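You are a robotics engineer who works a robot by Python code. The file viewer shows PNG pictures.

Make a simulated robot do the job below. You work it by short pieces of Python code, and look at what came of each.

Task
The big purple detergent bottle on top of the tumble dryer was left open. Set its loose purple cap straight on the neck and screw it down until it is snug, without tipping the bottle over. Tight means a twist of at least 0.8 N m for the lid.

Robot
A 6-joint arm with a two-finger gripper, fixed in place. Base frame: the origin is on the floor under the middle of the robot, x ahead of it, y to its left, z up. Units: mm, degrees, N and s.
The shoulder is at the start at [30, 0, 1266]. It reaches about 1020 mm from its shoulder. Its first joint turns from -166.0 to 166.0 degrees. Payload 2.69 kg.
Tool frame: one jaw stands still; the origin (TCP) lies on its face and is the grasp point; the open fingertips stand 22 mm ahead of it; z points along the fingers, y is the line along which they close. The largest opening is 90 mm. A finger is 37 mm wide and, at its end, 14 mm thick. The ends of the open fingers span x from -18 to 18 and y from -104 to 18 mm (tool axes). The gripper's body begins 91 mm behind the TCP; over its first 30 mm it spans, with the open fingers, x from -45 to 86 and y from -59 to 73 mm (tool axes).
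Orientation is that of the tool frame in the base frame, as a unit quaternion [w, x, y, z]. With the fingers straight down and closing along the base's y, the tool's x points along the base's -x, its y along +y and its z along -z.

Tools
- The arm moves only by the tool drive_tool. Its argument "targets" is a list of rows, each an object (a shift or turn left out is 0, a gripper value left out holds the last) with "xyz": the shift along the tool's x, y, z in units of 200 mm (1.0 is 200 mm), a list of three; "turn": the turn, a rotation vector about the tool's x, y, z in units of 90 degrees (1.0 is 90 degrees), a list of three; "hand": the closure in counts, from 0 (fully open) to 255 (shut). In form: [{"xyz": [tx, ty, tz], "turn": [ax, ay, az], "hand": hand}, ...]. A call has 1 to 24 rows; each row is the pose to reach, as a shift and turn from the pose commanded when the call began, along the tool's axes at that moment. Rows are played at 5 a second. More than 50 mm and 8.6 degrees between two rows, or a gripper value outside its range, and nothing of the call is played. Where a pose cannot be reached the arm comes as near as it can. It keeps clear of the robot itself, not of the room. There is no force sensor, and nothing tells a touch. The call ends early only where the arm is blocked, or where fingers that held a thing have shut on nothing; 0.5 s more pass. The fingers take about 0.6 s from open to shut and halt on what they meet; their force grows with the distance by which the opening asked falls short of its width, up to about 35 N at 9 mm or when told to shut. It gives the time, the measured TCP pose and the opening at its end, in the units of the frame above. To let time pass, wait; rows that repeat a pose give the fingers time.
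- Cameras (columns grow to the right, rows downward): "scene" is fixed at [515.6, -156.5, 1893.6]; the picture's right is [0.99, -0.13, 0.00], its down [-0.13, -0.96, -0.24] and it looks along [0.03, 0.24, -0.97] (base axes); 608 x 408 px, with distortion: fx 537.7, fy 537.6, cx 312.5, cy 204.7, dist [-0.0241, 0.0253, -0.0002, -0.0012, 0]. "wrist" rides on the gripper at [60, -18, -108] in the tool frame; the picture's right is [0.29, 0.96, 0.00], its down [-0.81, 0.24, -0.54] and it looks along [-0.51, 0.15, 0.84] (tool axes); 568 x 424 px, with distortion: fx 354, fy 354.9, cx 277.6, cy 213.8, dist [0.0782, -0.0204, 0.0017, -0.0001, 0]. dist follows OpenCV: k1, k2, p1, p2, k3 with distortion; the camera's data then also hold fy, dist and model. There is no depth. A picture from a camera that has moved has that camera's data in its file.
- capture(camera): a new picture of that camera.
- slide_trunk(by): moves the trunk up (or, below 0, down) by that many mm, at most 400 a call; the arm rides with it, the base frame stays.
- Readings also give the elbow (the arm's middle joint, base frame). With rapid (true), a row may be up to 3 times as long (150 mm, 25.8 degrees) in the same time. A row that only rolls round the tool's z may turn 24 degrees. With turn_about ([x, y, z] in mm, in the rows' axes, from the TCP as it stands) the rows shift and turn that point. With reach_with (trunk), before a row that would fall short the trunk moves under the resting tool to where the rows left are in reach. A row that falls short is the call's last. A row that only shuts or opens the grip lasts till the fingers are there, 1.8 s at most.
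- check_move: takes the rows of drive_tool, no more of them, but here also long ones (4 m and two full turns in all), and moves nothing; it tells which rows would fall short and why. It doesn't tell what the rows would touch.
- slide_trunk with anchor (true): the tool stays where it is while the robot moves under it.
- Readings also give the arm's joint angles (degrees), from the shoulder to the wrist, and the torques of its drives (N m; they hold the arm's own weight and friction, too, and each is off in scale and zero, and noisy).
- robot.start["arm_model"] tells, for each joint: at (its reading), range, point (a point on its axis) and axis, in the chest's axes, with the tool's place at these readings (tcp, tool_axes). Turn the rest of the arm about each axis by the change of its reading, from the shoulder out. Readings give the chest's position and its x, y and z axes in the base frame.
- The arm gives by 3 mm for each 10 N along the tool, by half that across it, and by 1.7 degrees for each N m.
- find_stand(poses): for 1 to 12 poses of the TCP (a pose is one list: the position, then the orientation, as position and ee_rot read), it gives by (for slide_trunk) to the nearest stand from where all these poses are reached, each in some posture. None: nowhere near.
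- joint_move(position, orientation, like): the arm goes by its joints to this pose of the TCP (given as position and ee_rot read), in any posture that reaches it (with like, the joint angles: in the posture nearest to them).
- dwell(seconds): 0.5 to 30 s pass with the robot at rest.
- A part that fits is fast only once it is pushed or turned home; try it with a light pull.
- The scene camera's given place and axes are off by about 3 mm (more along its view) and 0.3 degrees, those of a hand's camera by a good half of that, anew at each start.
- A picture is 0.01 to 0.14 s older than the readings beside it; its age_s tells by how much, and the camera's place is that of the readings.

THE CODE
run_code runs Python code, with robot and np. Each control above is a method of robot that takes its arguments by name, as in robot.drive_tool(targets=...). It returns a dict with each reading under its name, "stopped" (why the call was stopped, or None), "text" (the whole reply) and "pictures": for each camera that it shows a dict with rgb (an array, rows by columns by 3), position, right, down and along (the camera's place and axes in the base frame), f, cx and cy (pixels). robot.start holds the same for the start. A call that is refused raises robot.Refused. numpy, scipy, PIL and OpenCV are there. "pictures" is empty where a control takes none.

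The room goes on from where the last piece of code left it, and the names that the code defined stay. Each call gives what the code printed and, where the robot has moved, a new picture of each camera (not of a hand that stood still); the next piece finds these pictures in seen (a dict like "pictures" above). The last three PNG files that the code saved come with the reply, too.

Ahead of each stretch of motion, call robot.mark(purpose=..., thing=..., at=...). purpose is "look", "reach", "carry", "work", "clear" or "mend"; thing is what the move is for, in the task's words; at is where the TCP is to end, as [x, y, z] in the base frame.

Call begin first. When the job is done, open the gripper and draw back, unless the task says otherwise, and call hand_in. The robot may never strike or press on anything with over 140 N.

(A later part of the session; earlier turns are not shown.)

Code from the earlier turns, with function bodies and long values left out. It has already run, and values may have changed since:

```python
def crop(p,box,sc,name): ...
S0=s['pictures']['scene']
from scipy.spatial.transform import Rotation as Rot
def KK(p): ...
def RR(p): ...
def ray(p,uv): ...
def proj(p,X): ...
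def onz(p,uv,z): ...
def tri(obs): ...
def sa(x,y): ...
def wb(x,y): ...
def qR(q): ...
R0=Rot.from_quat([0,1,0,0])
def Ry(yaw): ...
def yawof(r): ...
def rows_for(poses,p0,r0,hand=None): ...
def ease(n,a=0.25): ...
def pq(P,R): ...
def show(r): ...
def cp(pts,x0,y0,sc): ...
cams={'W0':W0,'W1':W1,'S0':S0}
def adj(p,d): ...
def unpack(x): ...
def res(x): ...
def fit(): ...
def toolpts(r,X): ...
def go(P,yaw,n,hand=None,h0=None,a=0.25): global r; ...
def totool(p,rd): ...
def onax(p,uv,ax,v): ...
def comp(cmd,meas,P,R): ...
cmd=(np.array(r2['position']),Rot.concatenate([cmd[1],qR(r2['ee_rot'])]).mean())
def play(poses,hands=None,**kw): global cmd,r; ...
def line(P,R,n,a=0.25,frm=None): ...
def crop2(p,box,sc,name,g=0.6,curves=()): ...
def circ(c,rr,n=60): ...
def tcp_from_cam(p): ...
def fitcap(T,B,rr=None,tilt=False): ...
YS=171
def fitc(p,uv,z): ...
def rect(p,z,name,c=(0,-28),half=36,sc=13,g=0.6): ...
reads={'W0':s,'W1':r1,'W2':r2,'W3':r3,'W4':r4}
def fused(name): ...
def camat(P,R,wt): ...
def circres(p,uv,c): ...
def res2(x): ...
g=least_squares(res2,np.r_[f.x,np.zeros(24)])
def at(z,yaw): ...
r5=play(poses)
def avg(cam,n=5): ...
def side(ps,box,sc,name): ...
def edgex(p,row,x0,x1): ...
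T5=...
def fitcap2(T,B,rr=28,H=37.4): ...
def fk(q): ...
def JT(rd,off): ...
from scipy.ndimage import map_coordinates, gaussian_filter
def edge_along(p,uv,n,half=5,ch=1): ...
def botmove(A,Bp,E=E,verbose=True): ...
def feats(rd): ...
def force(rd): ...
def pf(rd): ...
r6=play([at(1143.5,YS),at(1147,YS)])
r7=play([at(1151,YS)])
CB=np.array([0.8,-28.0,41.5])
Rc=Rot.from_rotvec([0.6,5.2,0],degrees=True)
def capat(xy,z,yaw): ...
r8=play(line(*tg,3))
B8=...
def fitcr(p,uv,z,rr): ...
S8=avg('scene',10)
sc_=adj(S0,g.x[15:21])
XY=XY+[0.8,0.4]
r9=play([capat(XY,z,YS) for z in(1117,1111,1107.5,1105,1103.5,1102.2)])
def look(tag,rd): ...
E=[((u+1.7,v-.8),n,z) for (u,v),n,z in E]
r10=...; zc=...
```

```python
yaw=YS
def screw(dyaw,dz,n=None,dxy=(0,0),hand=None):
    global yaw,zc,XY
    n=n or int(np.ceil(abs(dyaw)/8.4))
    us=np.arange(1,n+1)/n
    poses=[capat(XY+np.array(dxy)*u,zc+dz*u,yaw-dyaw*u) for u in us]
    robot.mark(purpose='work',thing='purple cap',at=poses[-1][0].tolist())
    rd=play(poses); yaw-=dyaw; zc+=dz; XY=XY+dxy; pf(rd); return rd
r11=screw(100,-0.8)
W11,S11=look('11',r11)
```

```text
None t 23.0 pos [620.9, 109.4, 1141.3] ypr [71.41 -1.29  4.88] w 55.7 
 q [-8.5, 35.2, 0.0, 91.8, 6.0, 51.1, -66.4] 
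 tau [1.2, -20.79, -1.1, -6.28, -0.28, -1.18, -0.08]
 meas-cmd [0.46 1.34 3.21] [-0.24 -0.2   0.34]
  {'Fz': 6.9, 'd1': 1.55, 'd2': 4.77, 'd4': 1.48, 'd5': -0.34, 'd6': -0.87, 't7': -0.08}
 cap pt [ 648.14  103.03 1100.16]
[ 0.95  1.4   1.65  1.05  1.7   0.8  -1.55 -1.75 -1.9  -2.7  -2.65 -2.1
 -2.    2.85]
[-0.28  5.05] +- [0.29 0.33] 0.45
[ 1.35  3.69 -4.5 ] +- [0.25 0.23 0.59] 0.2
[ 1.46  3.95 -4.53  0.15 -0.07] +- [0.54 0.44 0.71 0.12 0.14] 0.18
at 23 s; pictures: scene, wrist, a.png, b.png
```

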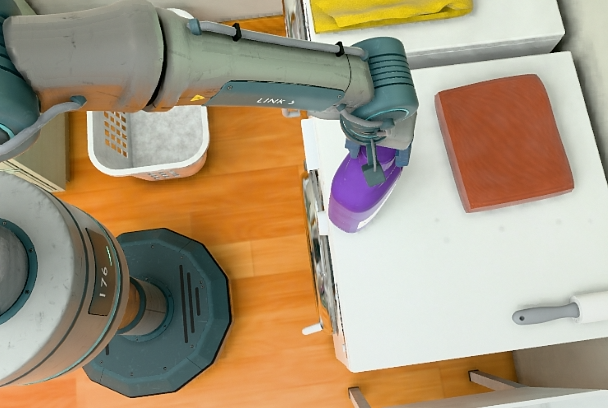

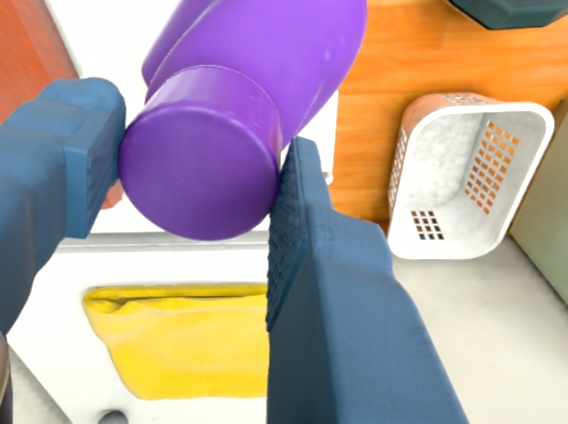

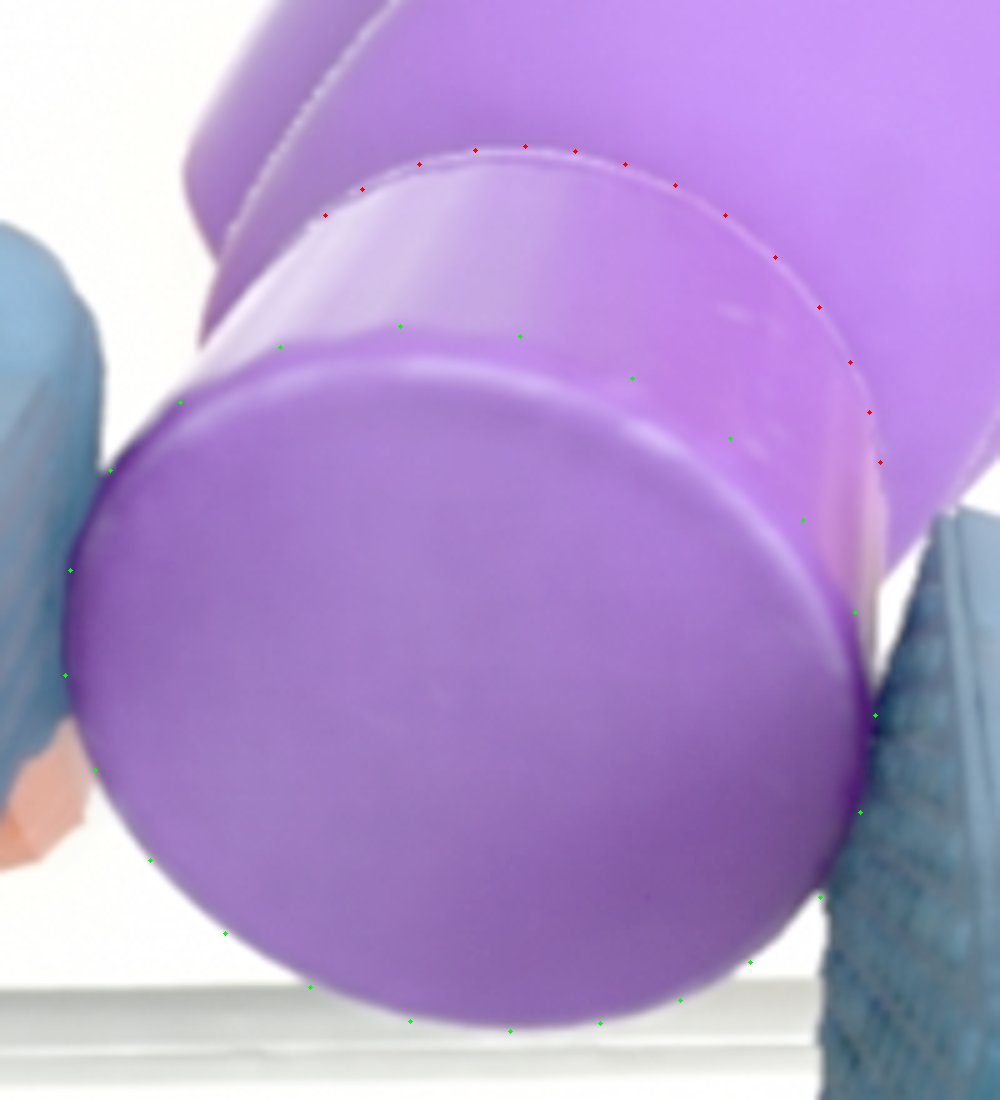

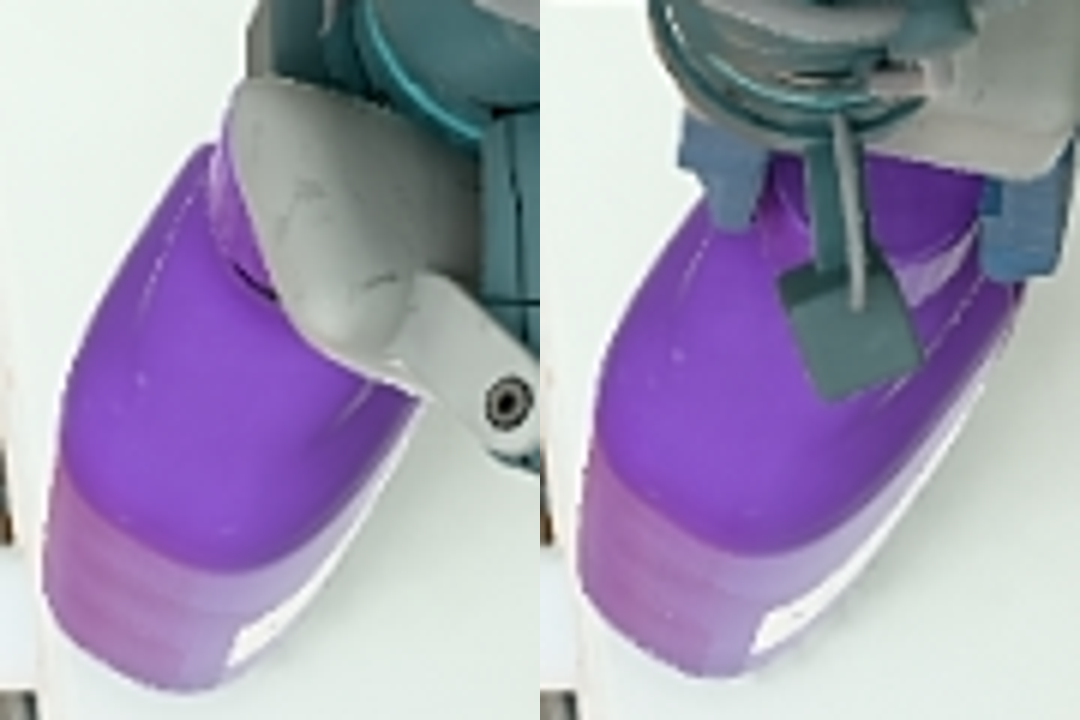

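```python
CB=np.array([-0.8,-27.7,41.6]); cb=cmd[0]+cmd[1].apply(CB); XY=cb[:2].copy(); zc=cb[2]; print(cb)
# 3-D edge model of the bottle's near end (base arc, shoulder line), from S8
M=[]
for uv,n,z in E[3:4]+E[5:13]:
    a,n,_=edge_along(S8,uv,n,3); X=onz(S8,a,z)[0]; N=onz(S8,a+n,z)[0]-X; M.append((X,N/np.linalg.norm(N)))
N0=onz(S8,proj(sc_,[646.4,101.9,1102.8]),1102.8)[0]
MX=np.array([m[0] for m in M]);MN=np.array([m[1] for m in M])
def track(p,rng=(-45,10)):
    a=gaussian_filter(p['rgb'][...,1].astype(float),0.7); best=(-1e9,)
    pur=gaussian_filter(((p['rgb'][...,2].astype(float)-p['rgb'][...,1])>25).astype(float),0.7)
    D=np.array([(x,y,0) for x in np.arange(-6,8.1,.5) for y in np.arange(-4,10.1,.5)])
    for th in np.arange(*rng,0.5):
        R=Rot.from_euler('z',th,degrees=True); X=(R.apply(MX-N0)+N0)[None]+D[:,None]; Nn=R.apply(MN)[None]
        o=proj(p,X+1.5*Nn);i_=proj(p,X-1.5*Nn); f_=lambda im,u:map_coordinates(im,[u[:,1],u[:,0]],order=1).reshape(len(D),-1)
        sc=(np.sqrt(np.maximum(f_(a,o)-f_(a,i_),0))*(.5+f_(pur,i_))).sum(1); k=sc.argmax()
        if sc[k]>best[0]: best=(round(sc[k],1),th,D[k][:2])
    return best
print(track(S8),track(S11),track(S0))
for i in range(3):
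    r12=screw(50,-0.9)
    S12=avg('scene',2); tk=track(S12); print(' bottle',tk,'cap',np.array(r12['position'])+qR(r12['ee_rot']).apply(CB))
    if tk[1]<-12 or abs(r12['joint torques'][6])>0.3: break
W12,S12=look('12',r12)
```

```text
[ 647.71  103.51 1096.45]
(np.float64(87.5), np.float64(1.5), array([0., 1.])) (np.float64(90.7), np.float64(1.0), array([-0.5,  6. ])) (np.float64(90.1), np.float64(0.5), array([-3.,  0.]))
None t 24.6 pos [634.7, 129.5, 1141.5] ypr [21.31 -4.61  2.15] w 55.7 
 q [-11.6, 35.9, 0.0, 90.6, 1.5, 48.5, -10.5] 
 tau [2.19, -20.34, -0.66, -4.93, -0.21, -0.76, -0.1]
 meas-cmd [1.03 2.17 4.31] [-0.29  0.02  0.21]
  {'Fz': 8.8, 'd1': 2.54, 'd2': 5.51, 'd4': 2.88, 'd5': -0.27, 'd6': -0.45, 't7': -0.1}
 bottle (np.float64(89.7), np.float64(-3.0), array([1.5, 5. ])) cap [ 648.82  105.53 1099.97]
None t 26.2 pos [658.7, 130.7, 1141.7] ypr [-28.97  -4.63  -2.26] w 55.7 
 q [-12.8, 39.3, 0.0, 84.3, -3.9, 52.2, 44.0] 
 tau [1.83, -22.36, -0.66, -4.94, -0.43, -0.72, -0.04]
 meas-cmd [1.77 1.12 5.41] [-0.27  0.21  0.11]
  {'Fz': 8.2, 'd1': 2.18, 'd2': 4.91, 'd4': 3.14, 'd5': -0.49, 'd6': -0.41, 't7': -0.04}
 bottle (np.float64(88.4), np.float64(1.0), array([-0.5,  6. ])) cap [ 649.38  104.42 1100.21]
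None t 27.7 pos [676.4, 112.5, 1140.2] ypr [-78.93  -1.29  -4.92] w 55.7 
 q [-11.8, 43.2, 0.0, 77.0, -5.9, 59.5, 93.8] 
 tau [1.92, -21.95, -1.09, -4.49, -0.31, -0.36, -0.07]
 meas-cmd [ 2.8  -0.71  4.81] [0.07 0.3  0.11]
  {'Fz': 11.2, 'd1': 2.27, 'd2': 6.87, 'd4': 3.88, 'd5': -0.37, 'd6': -0.05, 't7': -0.07}
 bottle (np.float64(88.3), np.float64(-4.0), array([2., 4.])) cap [ 650.31  102.8  1098.68]
 cap pt [ 650.01  103.68 1099.  ]
[ 0.55  1.4   1.8   1.2   1.5   0.8  -1.55 -1.75 -1.65 -2.65 -2.7  -1.85
 -2.1   2.9 ]
[-0.28  4.91] +- [0.34 0.39] 0.53
[ 1.66  3.28 -5.36] +- [0.28 0.26 0.66] 0.22
[ 2.19  3.23 -5.79  0.08 -0.18] +- [0.61 0.5  0.8  0.14 0.16] 0.2
at 28 s; pictures: scene, wrist, a.png, b.png
```

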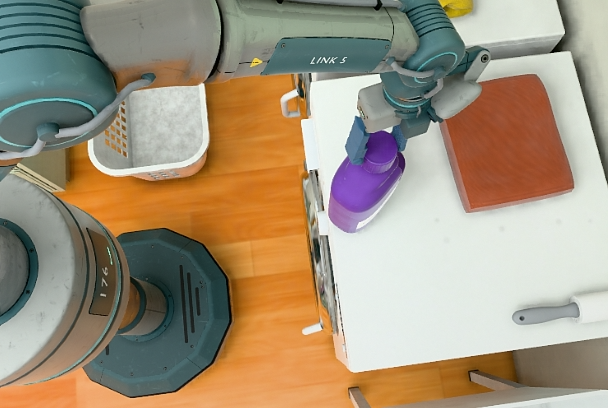

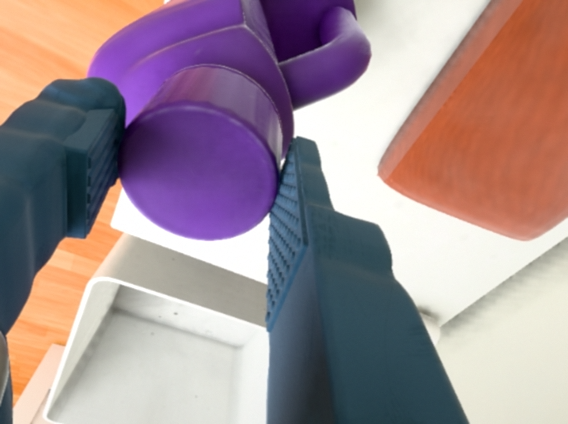

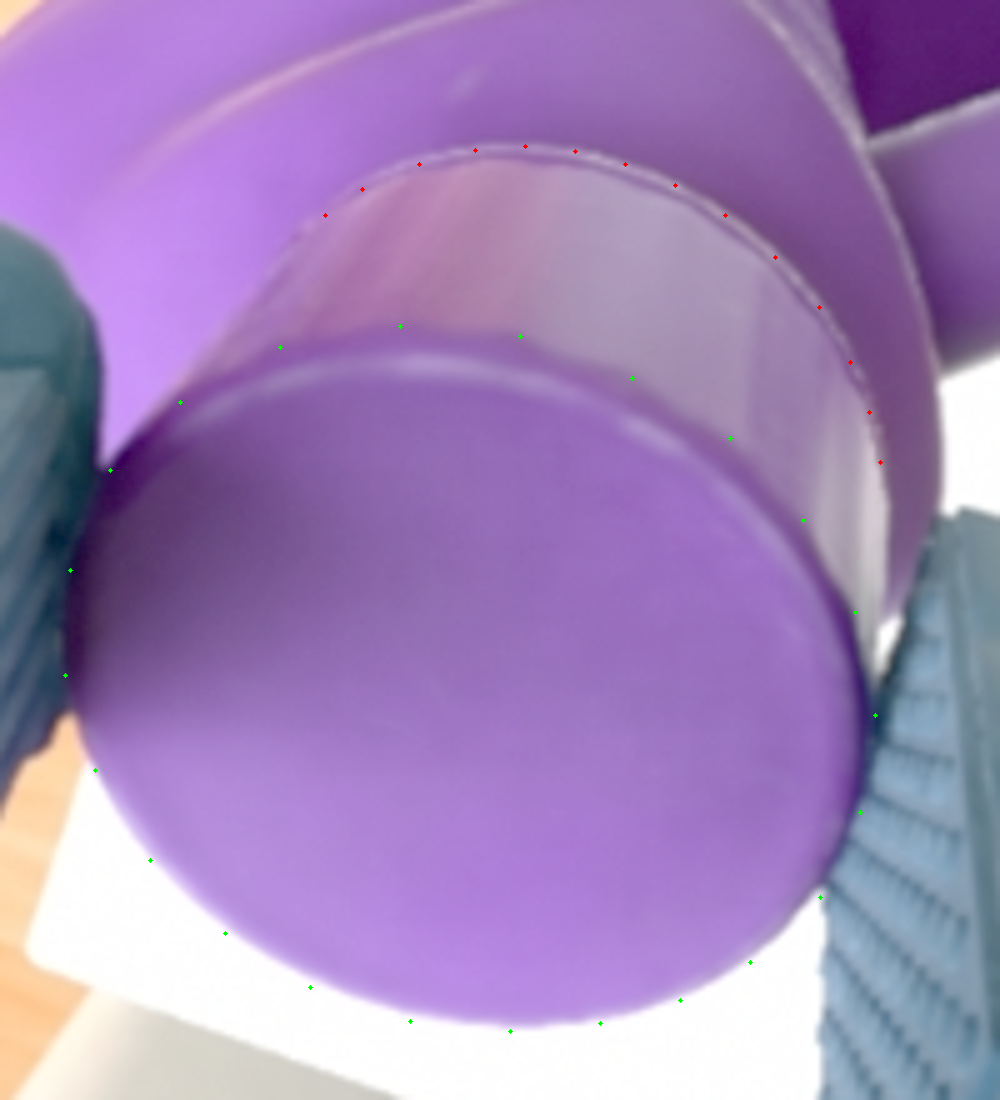

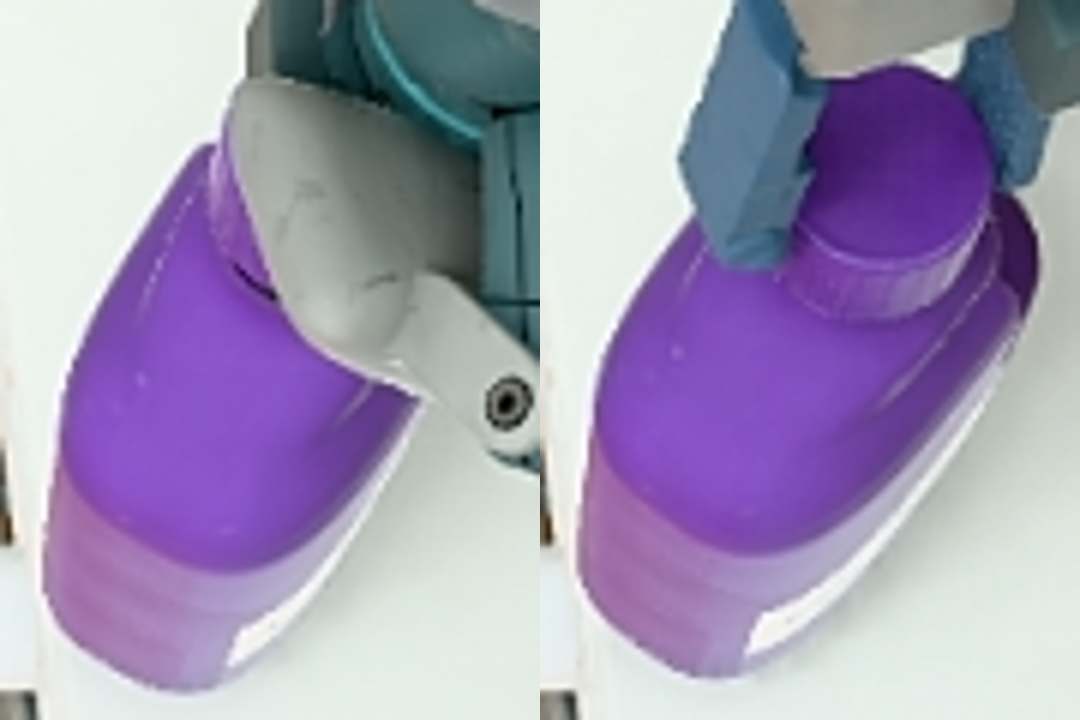

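```python
def nearend(p):
    a=p['rgb'].astype(float); m=((a[...,2]-a[...,1])>22); m[:205]=0; m[250:]=0; m[:,:300]=0; m[:,420:]=0
    v,u=np.nonzero(m); k=v>v.max()-14; return np.array([u[k].mean(),v.max()])
print(nearend(S0),nearend(S8),nearend(S11),nearend(S12)); ne=nearend(S12)
for i in range(2):
    r13=screw(36,-1.2,dxy=(0.6,0.35))
    S13=avg('scene',2); print(' bottle',nearend(S13),'cap',np.array(r13['position'])+qR(r13['ee_rot']).apply(CB))
    if abs(nearend(S13)[0]-ne[0])>2 or abs(r13['joint torques'][6])>0.25: break
W13,S13=look('13',r13); print(r13['text'])
```

```text
[346.34 235.  ] [347.93 234.  ] [346.81 232.  ] [346.45 232.  ]
None t 29.0 pos [677.5, 96.3, 1139.9] ypr [-114.35    1.95   -4.8 ] w 55.7 
 q [-10.1, 44.9, 0.0, 73.9, -4.9, 63.8, 126.7] 
 tau [0.49, -22.09, -0.57, -3.43, -0.08, -0.34, 0.22]
 meas-cmd [ 2.54 -0.19  5.71] [0.18 0.35 0.55]
  {'Fz': 12.6, 'd1': 0.84, 'd2': 7.37, 'd4': 5.05, 'd5': -0.14, 'd6': -0.03, 't7': 0.22}
 bottle [343.24 222.  ] cap [ 650.53  103.55 1098.44]
 cap pt [ 650.29  103.43 1098.68]
[ 2.35 -1.95  1.15  3.5  -0.95  2.15 -3.5  -2.25  0.5  -3.5   2.25  2.1
 -2.55  3.45]
[-0.7   2.43] +- [1.47 1.69] 2.29
[ 1.32  0.74 -5.58] +- [2.81 2.61 6.68] 2.24
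[ 2.11  4.78 -5.35  2.17 -0.72] +- [5.88 4.75 7.65 1.32 1.54] 1.94
time: 29.0
position: [677.5, 96.3, 1139.9]
ee_rot: [0.026, 0.84, 0.541, -0.037]
grip_width: 55.7
joint angles: [-10.1, 44.9, 0.0, 73.9, -4.9, 63.8, 126.7]
joint torques: [0.49, -22.09, -0.57, -3.43, -0.08, -0.34, 0.22]
elbow: [337.3, 52.8, 1525.3]
joints allow a turn about the tool's z of: [40.0, -300.0]
trunk travel left (down, up): [-335.0, 205.0]
chest position: [4.3, 0.8, 1265.7]
chest axes: [[1.0, 0.0, -0.0027], [0.0, 1.0, -0.0004], [0.0027, 0.0004, 1.0]]
at 29 s; pictures: scene, wrist, a.png, b.png
```

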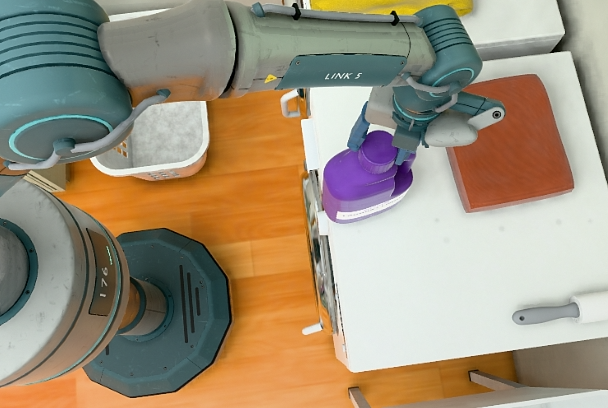

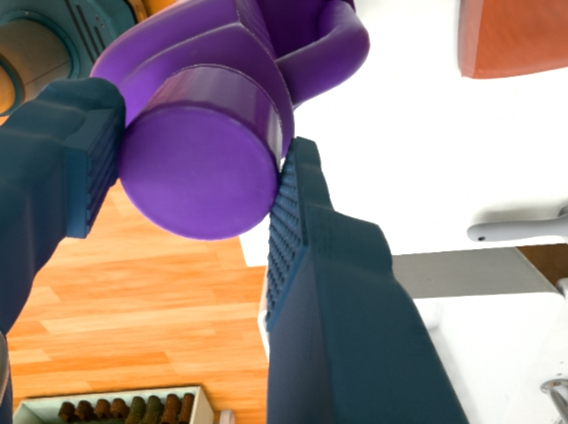

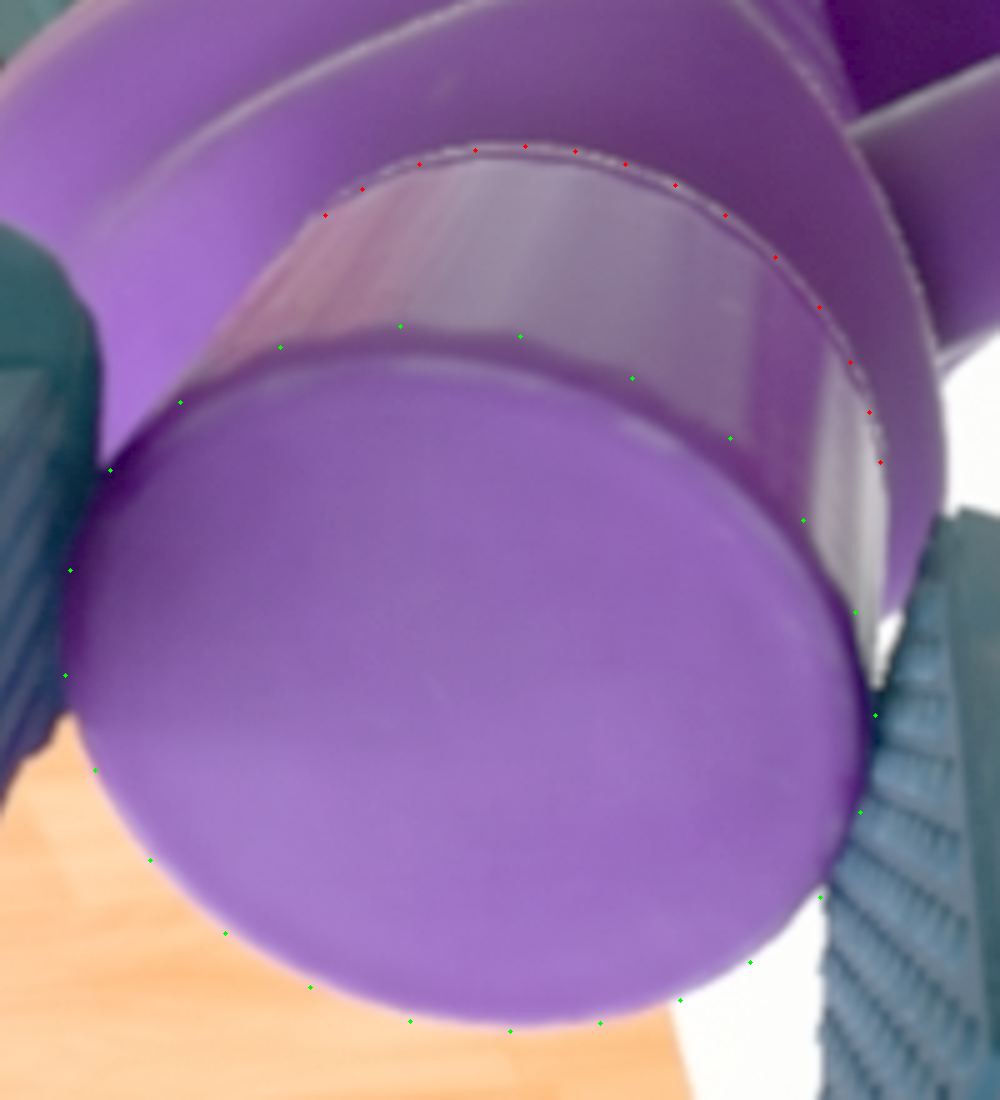

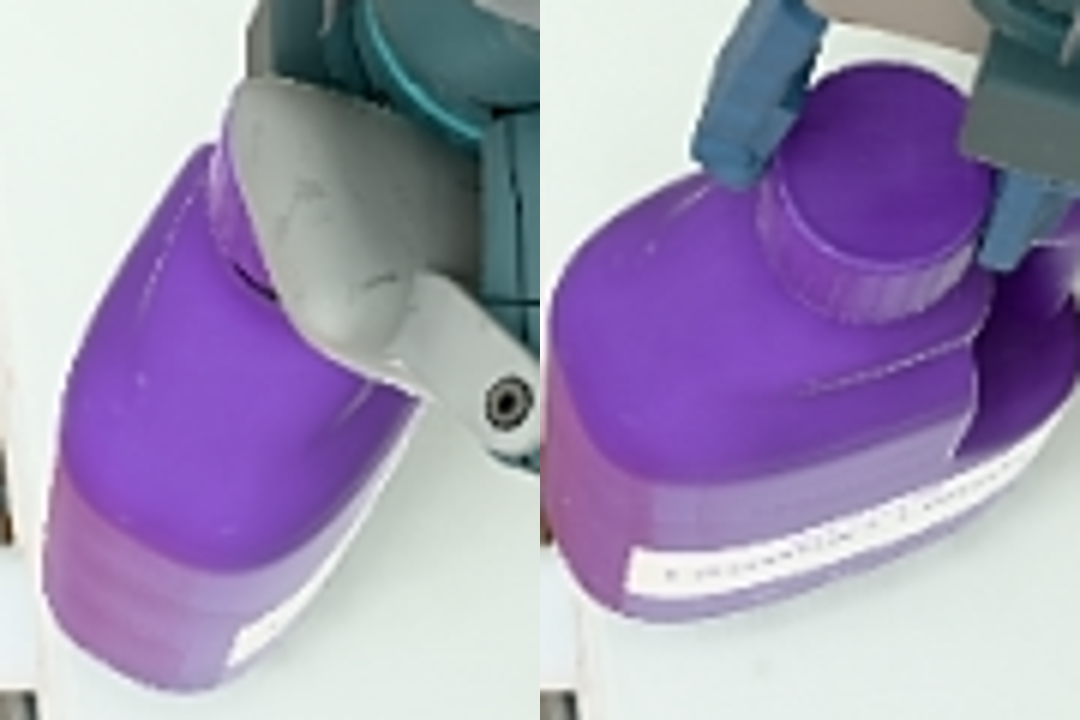

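```python
GC=np.array([-3.5,-27.6,8.])
def wrench(rd):
    d=force(rd); y=np.array([d['d1'],d['d2'],0,d['d4'],d['d5'],d['d6'],d['t7']+0.04]); sg=np.array([.7,.7,1,.4,.2,.3,.05])
    A=-JT(rd,GC); Aw=np.vstack([A/sg[:,None],np.diag([0,0,0,1/.25,1/.25,0])]); return np.linalg.lstsq(Aw,np.r_[y/sg,np.zeros(6)],rcond=None)[0]
for rd in(r5,r6,r7,r8,r9,r10,r11,r12,r13): print(wrench(rd))
ff=0.0
def pose2(xy,z,yw,ffx):
    P,R=capat(xy,z,yw); gc=P+R.apply(GC); R2=R*Rot.from_rotvec([-ffx,0,0],degrees=True); return (gc-R2.apply(GC),R2)
def work(dyaw=0,dz=0,dxy=(0,0),dff=0,n=3,purpose='work',thing='purple cap'):
    global yaw,zc,XY,ff
    poses=[pose2(XY+np.array(dxy)*u,zc+dz*u,yaw-dyaw*u,ff+dff*u) for u in np.arange(1,n+1)/n]
    robot.mark(purpose=purpose,thing=thing,at=poses[-1][0].tolist())
    rd=play(poses); yaw-=dyaw; zc+=dz; XY=XY+dxy; ff+=dff; pf(rd); print('  wrench',wrench(rd)); return rd
def look2(tag,rd,ref):
    w=avg('wrist',3);s_=avg('scene',3);cams['W'+tag]=w;cams['S'+tag]=s_;reads['W'+tag]=rd
    P_,R_=fused('W'+tag); print(' cap pt',P_+R_.apply(CB),'cap ypr',(R_*Rc*R0.inv()).as_euler('zyx',degrees=True))
    crop2(w,(105,35,305,255),4,'a.png',curves=[(T5,(0,255,0)),(B8,(255,0,0))]); side([cams['S'+ref],s_],(312,115,432,240),5,'b.png'); side([cams['W'+ref],w],(200,0,390,150),4,'c.png')
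    return w,s_
r14=work(dz=-7,dxy=(-0.5,0),dff=1.2)
W14,S14=look2('14',r14,'13')
```

```text
[ 0.87 -1.84 12.93 -0.12  0.03 -0.02]
[ 3.56  0.67 -2.67 -0.11  0.06 -0.01]
[ 2.7   1.31 -1.8  -0.06 -0.04  0.02]
[ 0.51  0.9  -0.96 -0.15 -0.04 -0.03]
[ 0.51 -0.2  -0.56  0.05 -0.01 -0.02]
[-1.84 -1.39  8.75 -0.18 -0.07 -0.07]
[-4.34  1.51  8.86 -0.08  0.04 -0.07]
[ 0.29  3.39 10.92 -0.06 -0.    0.03]
[ 2.48  1.57 12.16  0.04  0.1   0.28]
None t 29.8 pos [677.3, 96.3, 1139.9] ypr [-114.52    1.74   -4.93] w 55.7 
 q [-10.2, 44.9, 0.0, 73.9, -5.1, 63.7, 127.1] 
 tau [-1.49, -11.33, -0.41, 2.12, 0.51, -0.28, 0.22]
 meas-cmd [ 2.98 -0.32 12.14] [0.55 1.2  0.29]
  {'Fz': 29.7, 'd1': -1.14, 'd2': 18.13, 'd4': 10.6, 'd5': 0.45, 'd6': 0.03, 't7': 0.22}
  wrench [ 4.59 -0.81 28.26  0.12  0.05  0.2 ]
 cap pt [ 650.28  103.41 1098.14] cap ypr [-114.58    0.08    0.07]
at 30 s; pictures: scene, wrist, a.png, b.png, c.png
```

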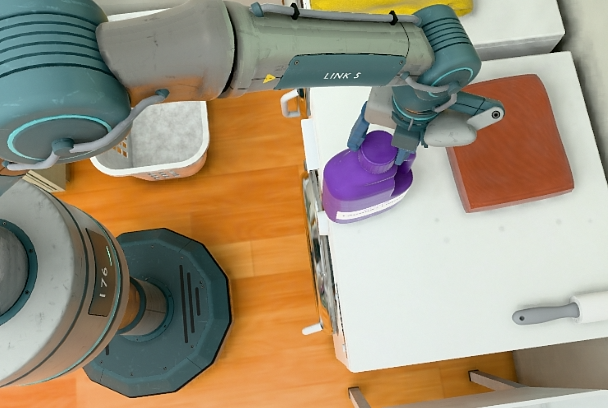

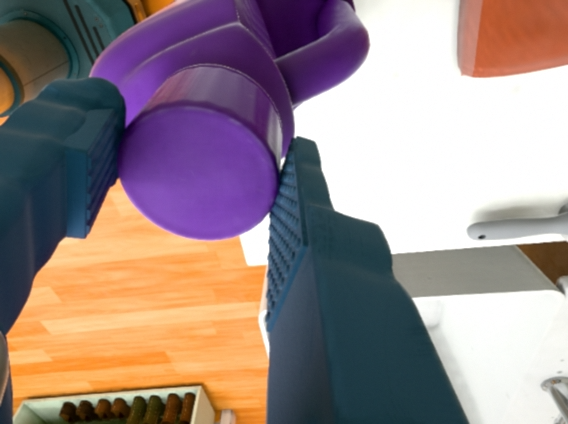

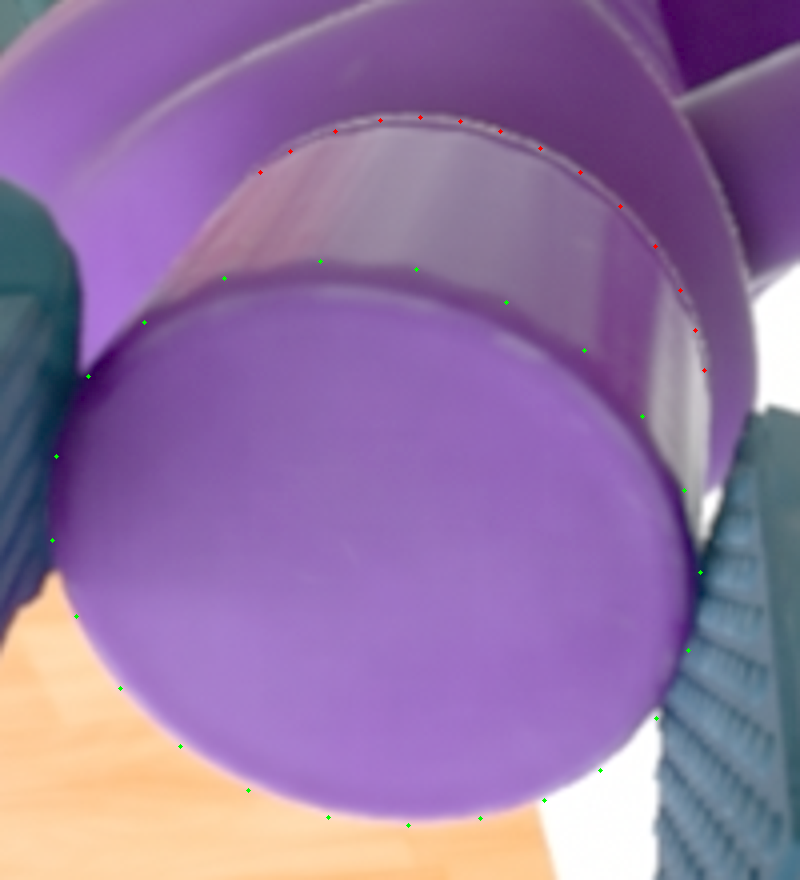

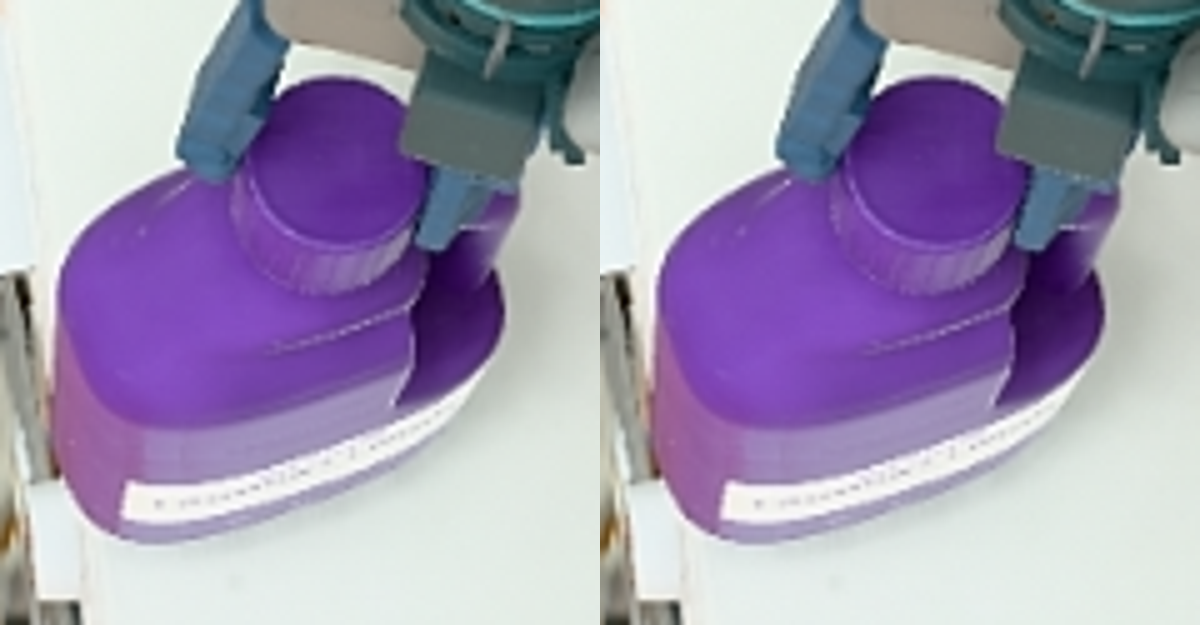

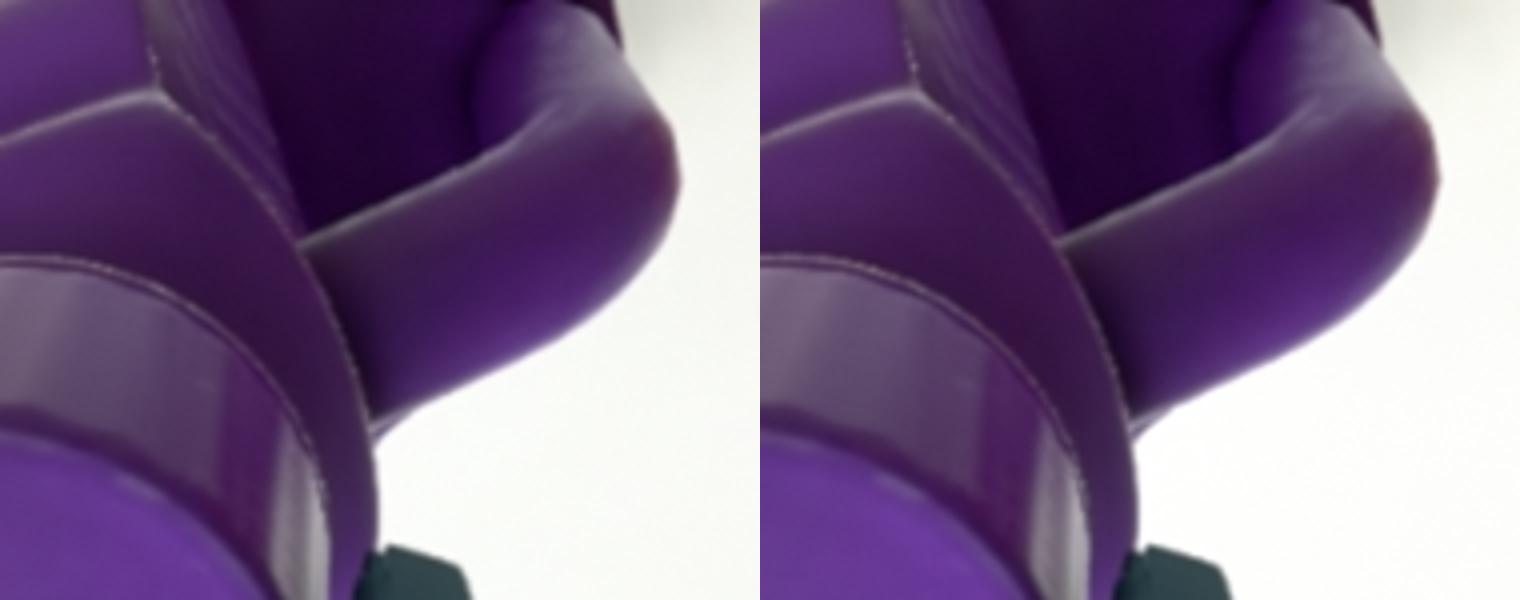

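```python
r15=work(dz=-8.5,dxy=(1.0,0),dff=1.25)
if abs(r15['position'][2]-r14['position'][2])<2.5 and abs(r15['grip_width']-55.7)<0.8:
    r15=work(dyaw=6,n=3)
W15,S15=look2('15',r15,'14')
```

```text
None t 30.7 pos [677.2, 96.4, 1139.9] ypr [-114.64    0.98   -5.26] w 55.7 
 q [-10.3, 45.0, 0.0, 74.0, -5.6, 63.0, 127.6] 
 tau [-1.8, -1.09, -0.74, 6.23, 0.66, -1.74, 0.34]
 meas-cmd [ 2.04 -0.35 20.04] [0.74 1.57 0.12]
  {'Fz': 45.2, 'd1': -1.45, 'd2': 28.38, 'd4': 14.69, 'd5': 0.6, 'd6': -1.43, 't7': 0.34}
  wrench [ 1.05 -1.71 45.44  0.16  0.08  0.21]
None t 31.8 pos [676.0, 95.0, 1140.2] ypr [-119.47    1.36   -5.17] w 55.7 
 q [-10.0, 45.1, 0.0, 73.8, -5.4, 63.5, 132.1] 
 tau [-0.54, -1.56, -0.03, 5.76, 1.06, -1.7, 0.76]
 meas-cmd [ 1.73  0.97 20.34] [0.87 1.43 1.28]
  {'Fz': 44.3, 'd1': -0.19, 'd2': 27.95, 'd4': 14.23, 'd5': 1.0, 'd6': -1.39, 't7': 0.76}
  wrench [ 0.74 -1.5  44.55 -0.06  0.01  0.66]
 cap pt [ 650.84  103.72 1098.23] cap ypr [-119.47   -0.6    -0.38]
at 32 s; pictures: scene, wrist, a.png, b.png, c.png
```

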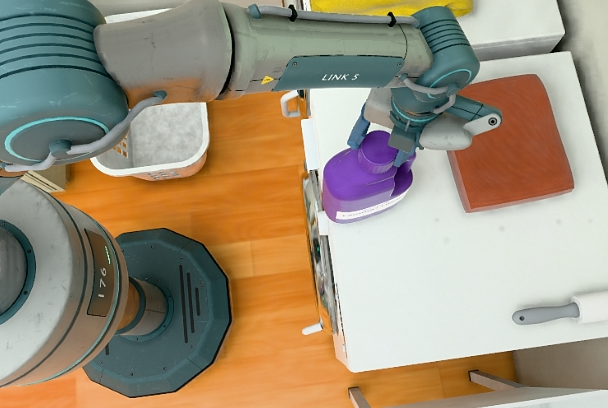

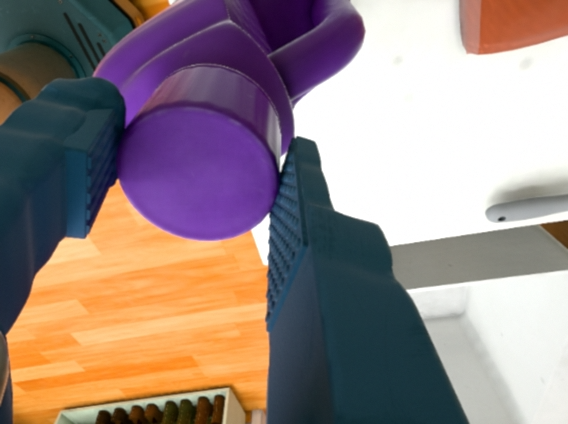

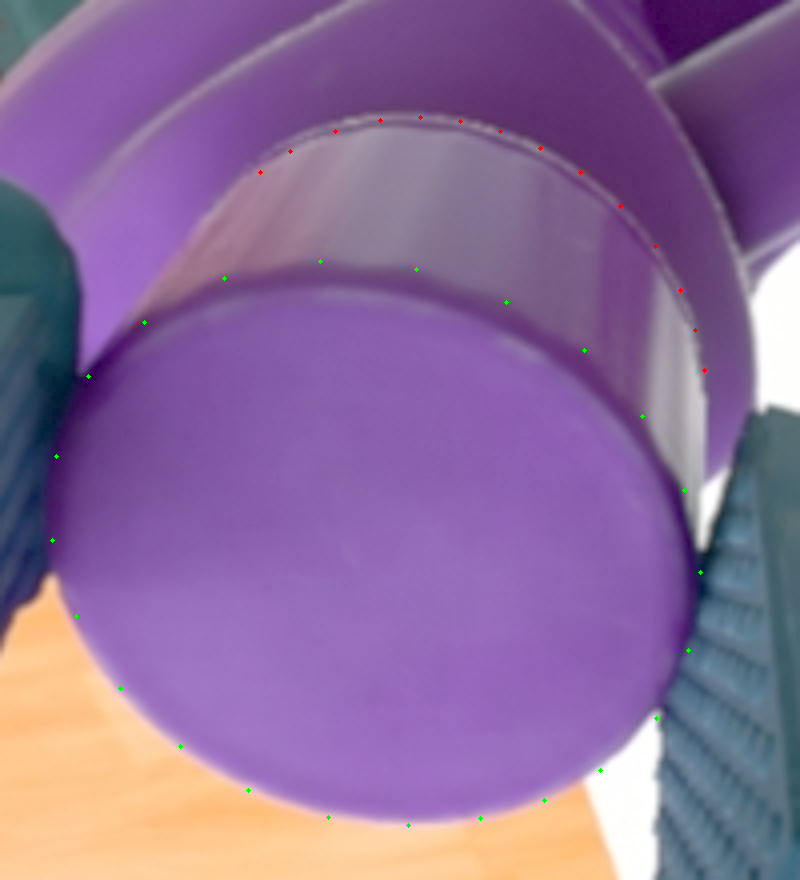

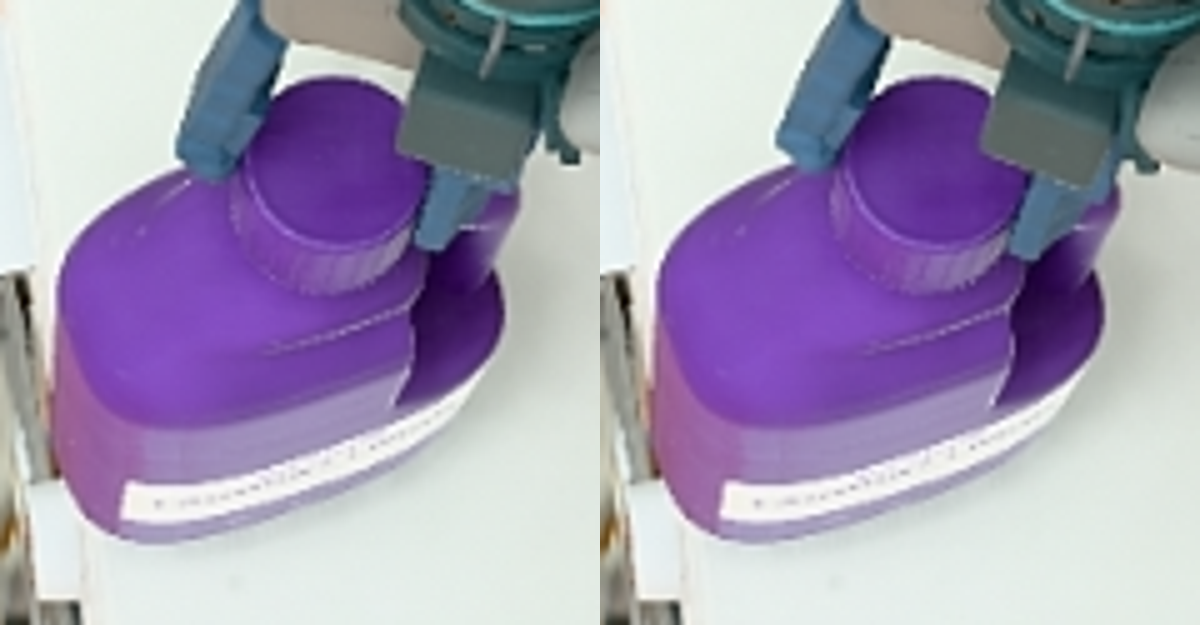

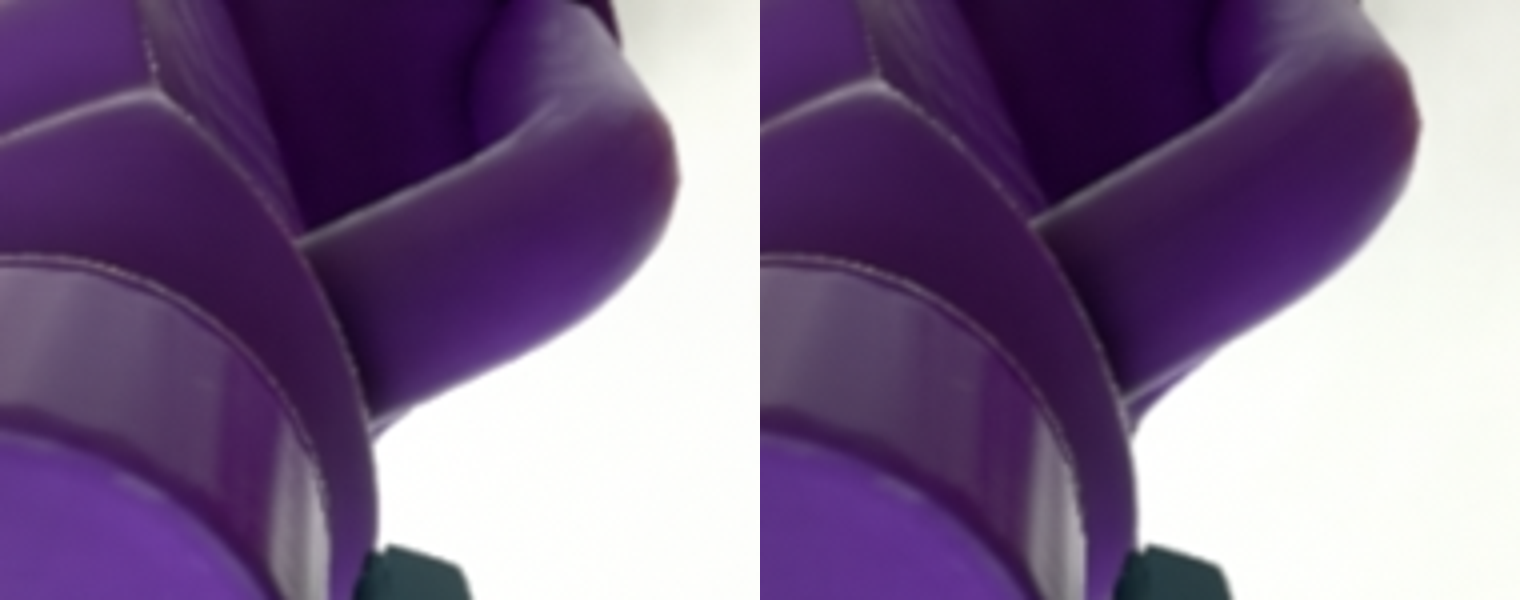

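```python
r16=work(dyaw=6,dz=-4,dxy=(0.2,0),dff=0.9,n=4)
W16,S16=look2('16',r16,'15')
```

```text
None t 32.9 pos [674.4, 92.5, 1140.1] ypr [-125.37    1.31   -5.45] w 56.0 
 q [-10.0, 45.0, 0.0, 74.2, -5.7, 63.2, 138.0] 
 tau [-0.31, -0.5, -1.19, 6.93, 0.72, -2.28, 0.86]
 meas-cmd [ 1.19  0.95 23.82] [1.09 1.49 1.33]
  {'Fz': 46.4, 'd1': 0.04, 'd2': 28.96, 'd4': 15.38, 'd5': 0.66, 'd6': -1.97, 't7': 0.86}
  wrench [ 0.15 -0.86 47.69  0.02  0.18  0.74]
 cap pt [ 650.25  104.45 1098.18] cap ypr [-125.34   -1.18   -0.8 ]
at 33 s; pictures: scene, wrist, a.png, b.png, c.png
```

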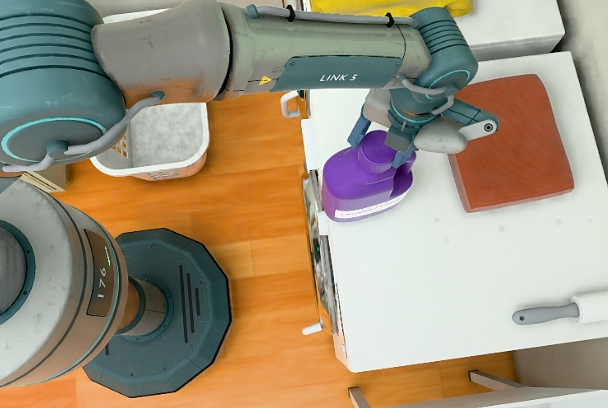

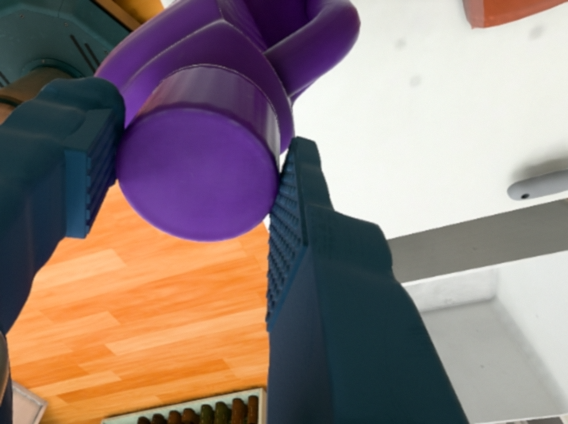

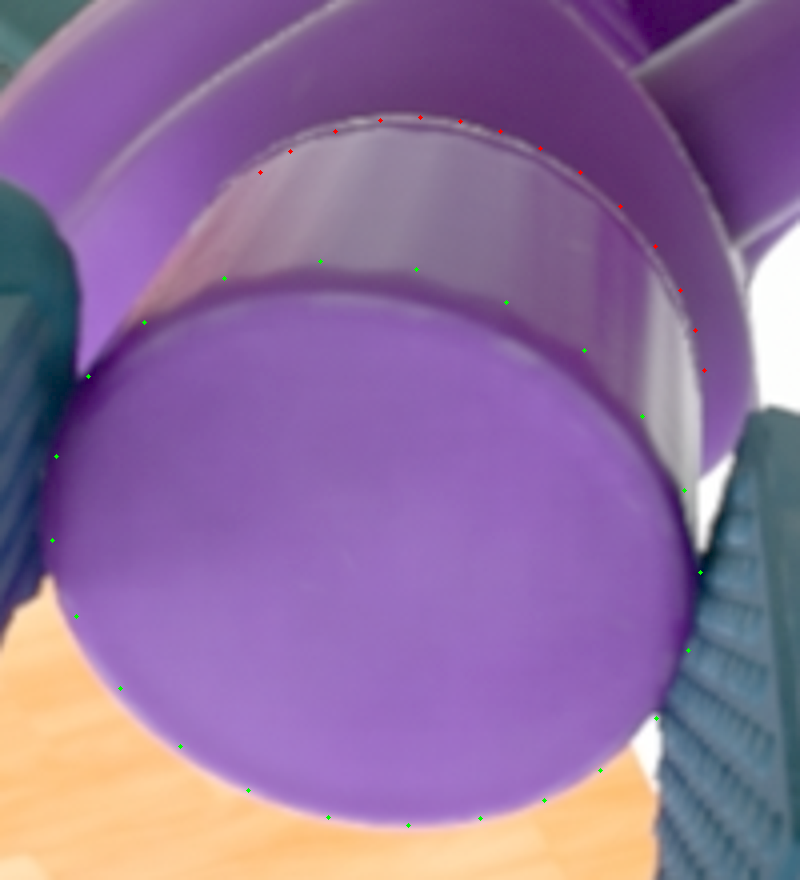

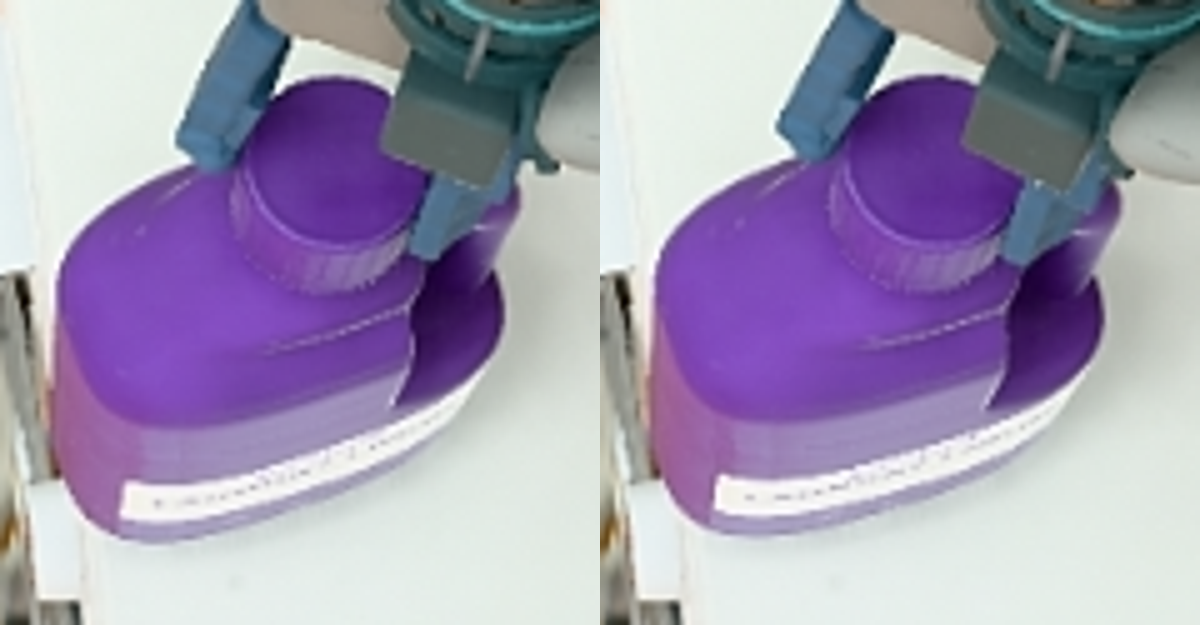

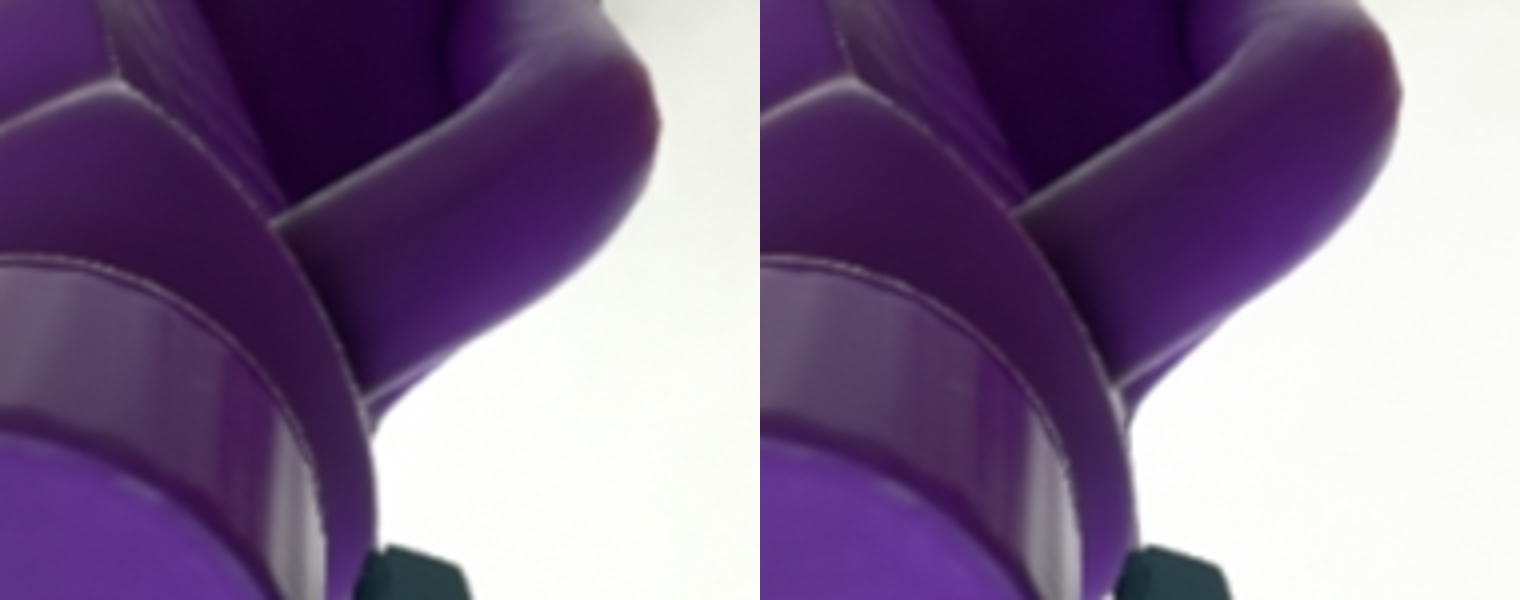

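```python
r17=work(dz=-6,dxy=(-0.3,0.2),dff=-0.6,n=3)
W17,S17=look2('17',r17,'16')
```

```text
None t 33.9 pos [673.9, 93.1, 1139.3] ypr [-125.36    1.63   -5.1 ] w 55.7 
 q [-9.9, 45.4, 0.0, 73.6, -5.3, 63.8, 137.7] 
 tau [-1.03, 7.31, -0.31, 10.39, 1.51, -1.98, 0.85]
 meas-cmd [ 0.93  1.43 29.3 ] [1.1  1.32 1.37]
  {'Fz': 58.6, 'd1': -0.68, 'd2': 36.9, 'd4': 18.85, 'd5': 1.45, 'd6': -1.67, 't7': 0.85}
  wrench [ 1.68 -2.73 58.46 -0.16 -0.02  0.71]
 cap pt [ 650.14  104.23 1097.3 ] cap ypr [-125.36   -0.83   -0.53]
at 34 s; pictures: scene, wrist, a.png, b.png, c.png
```

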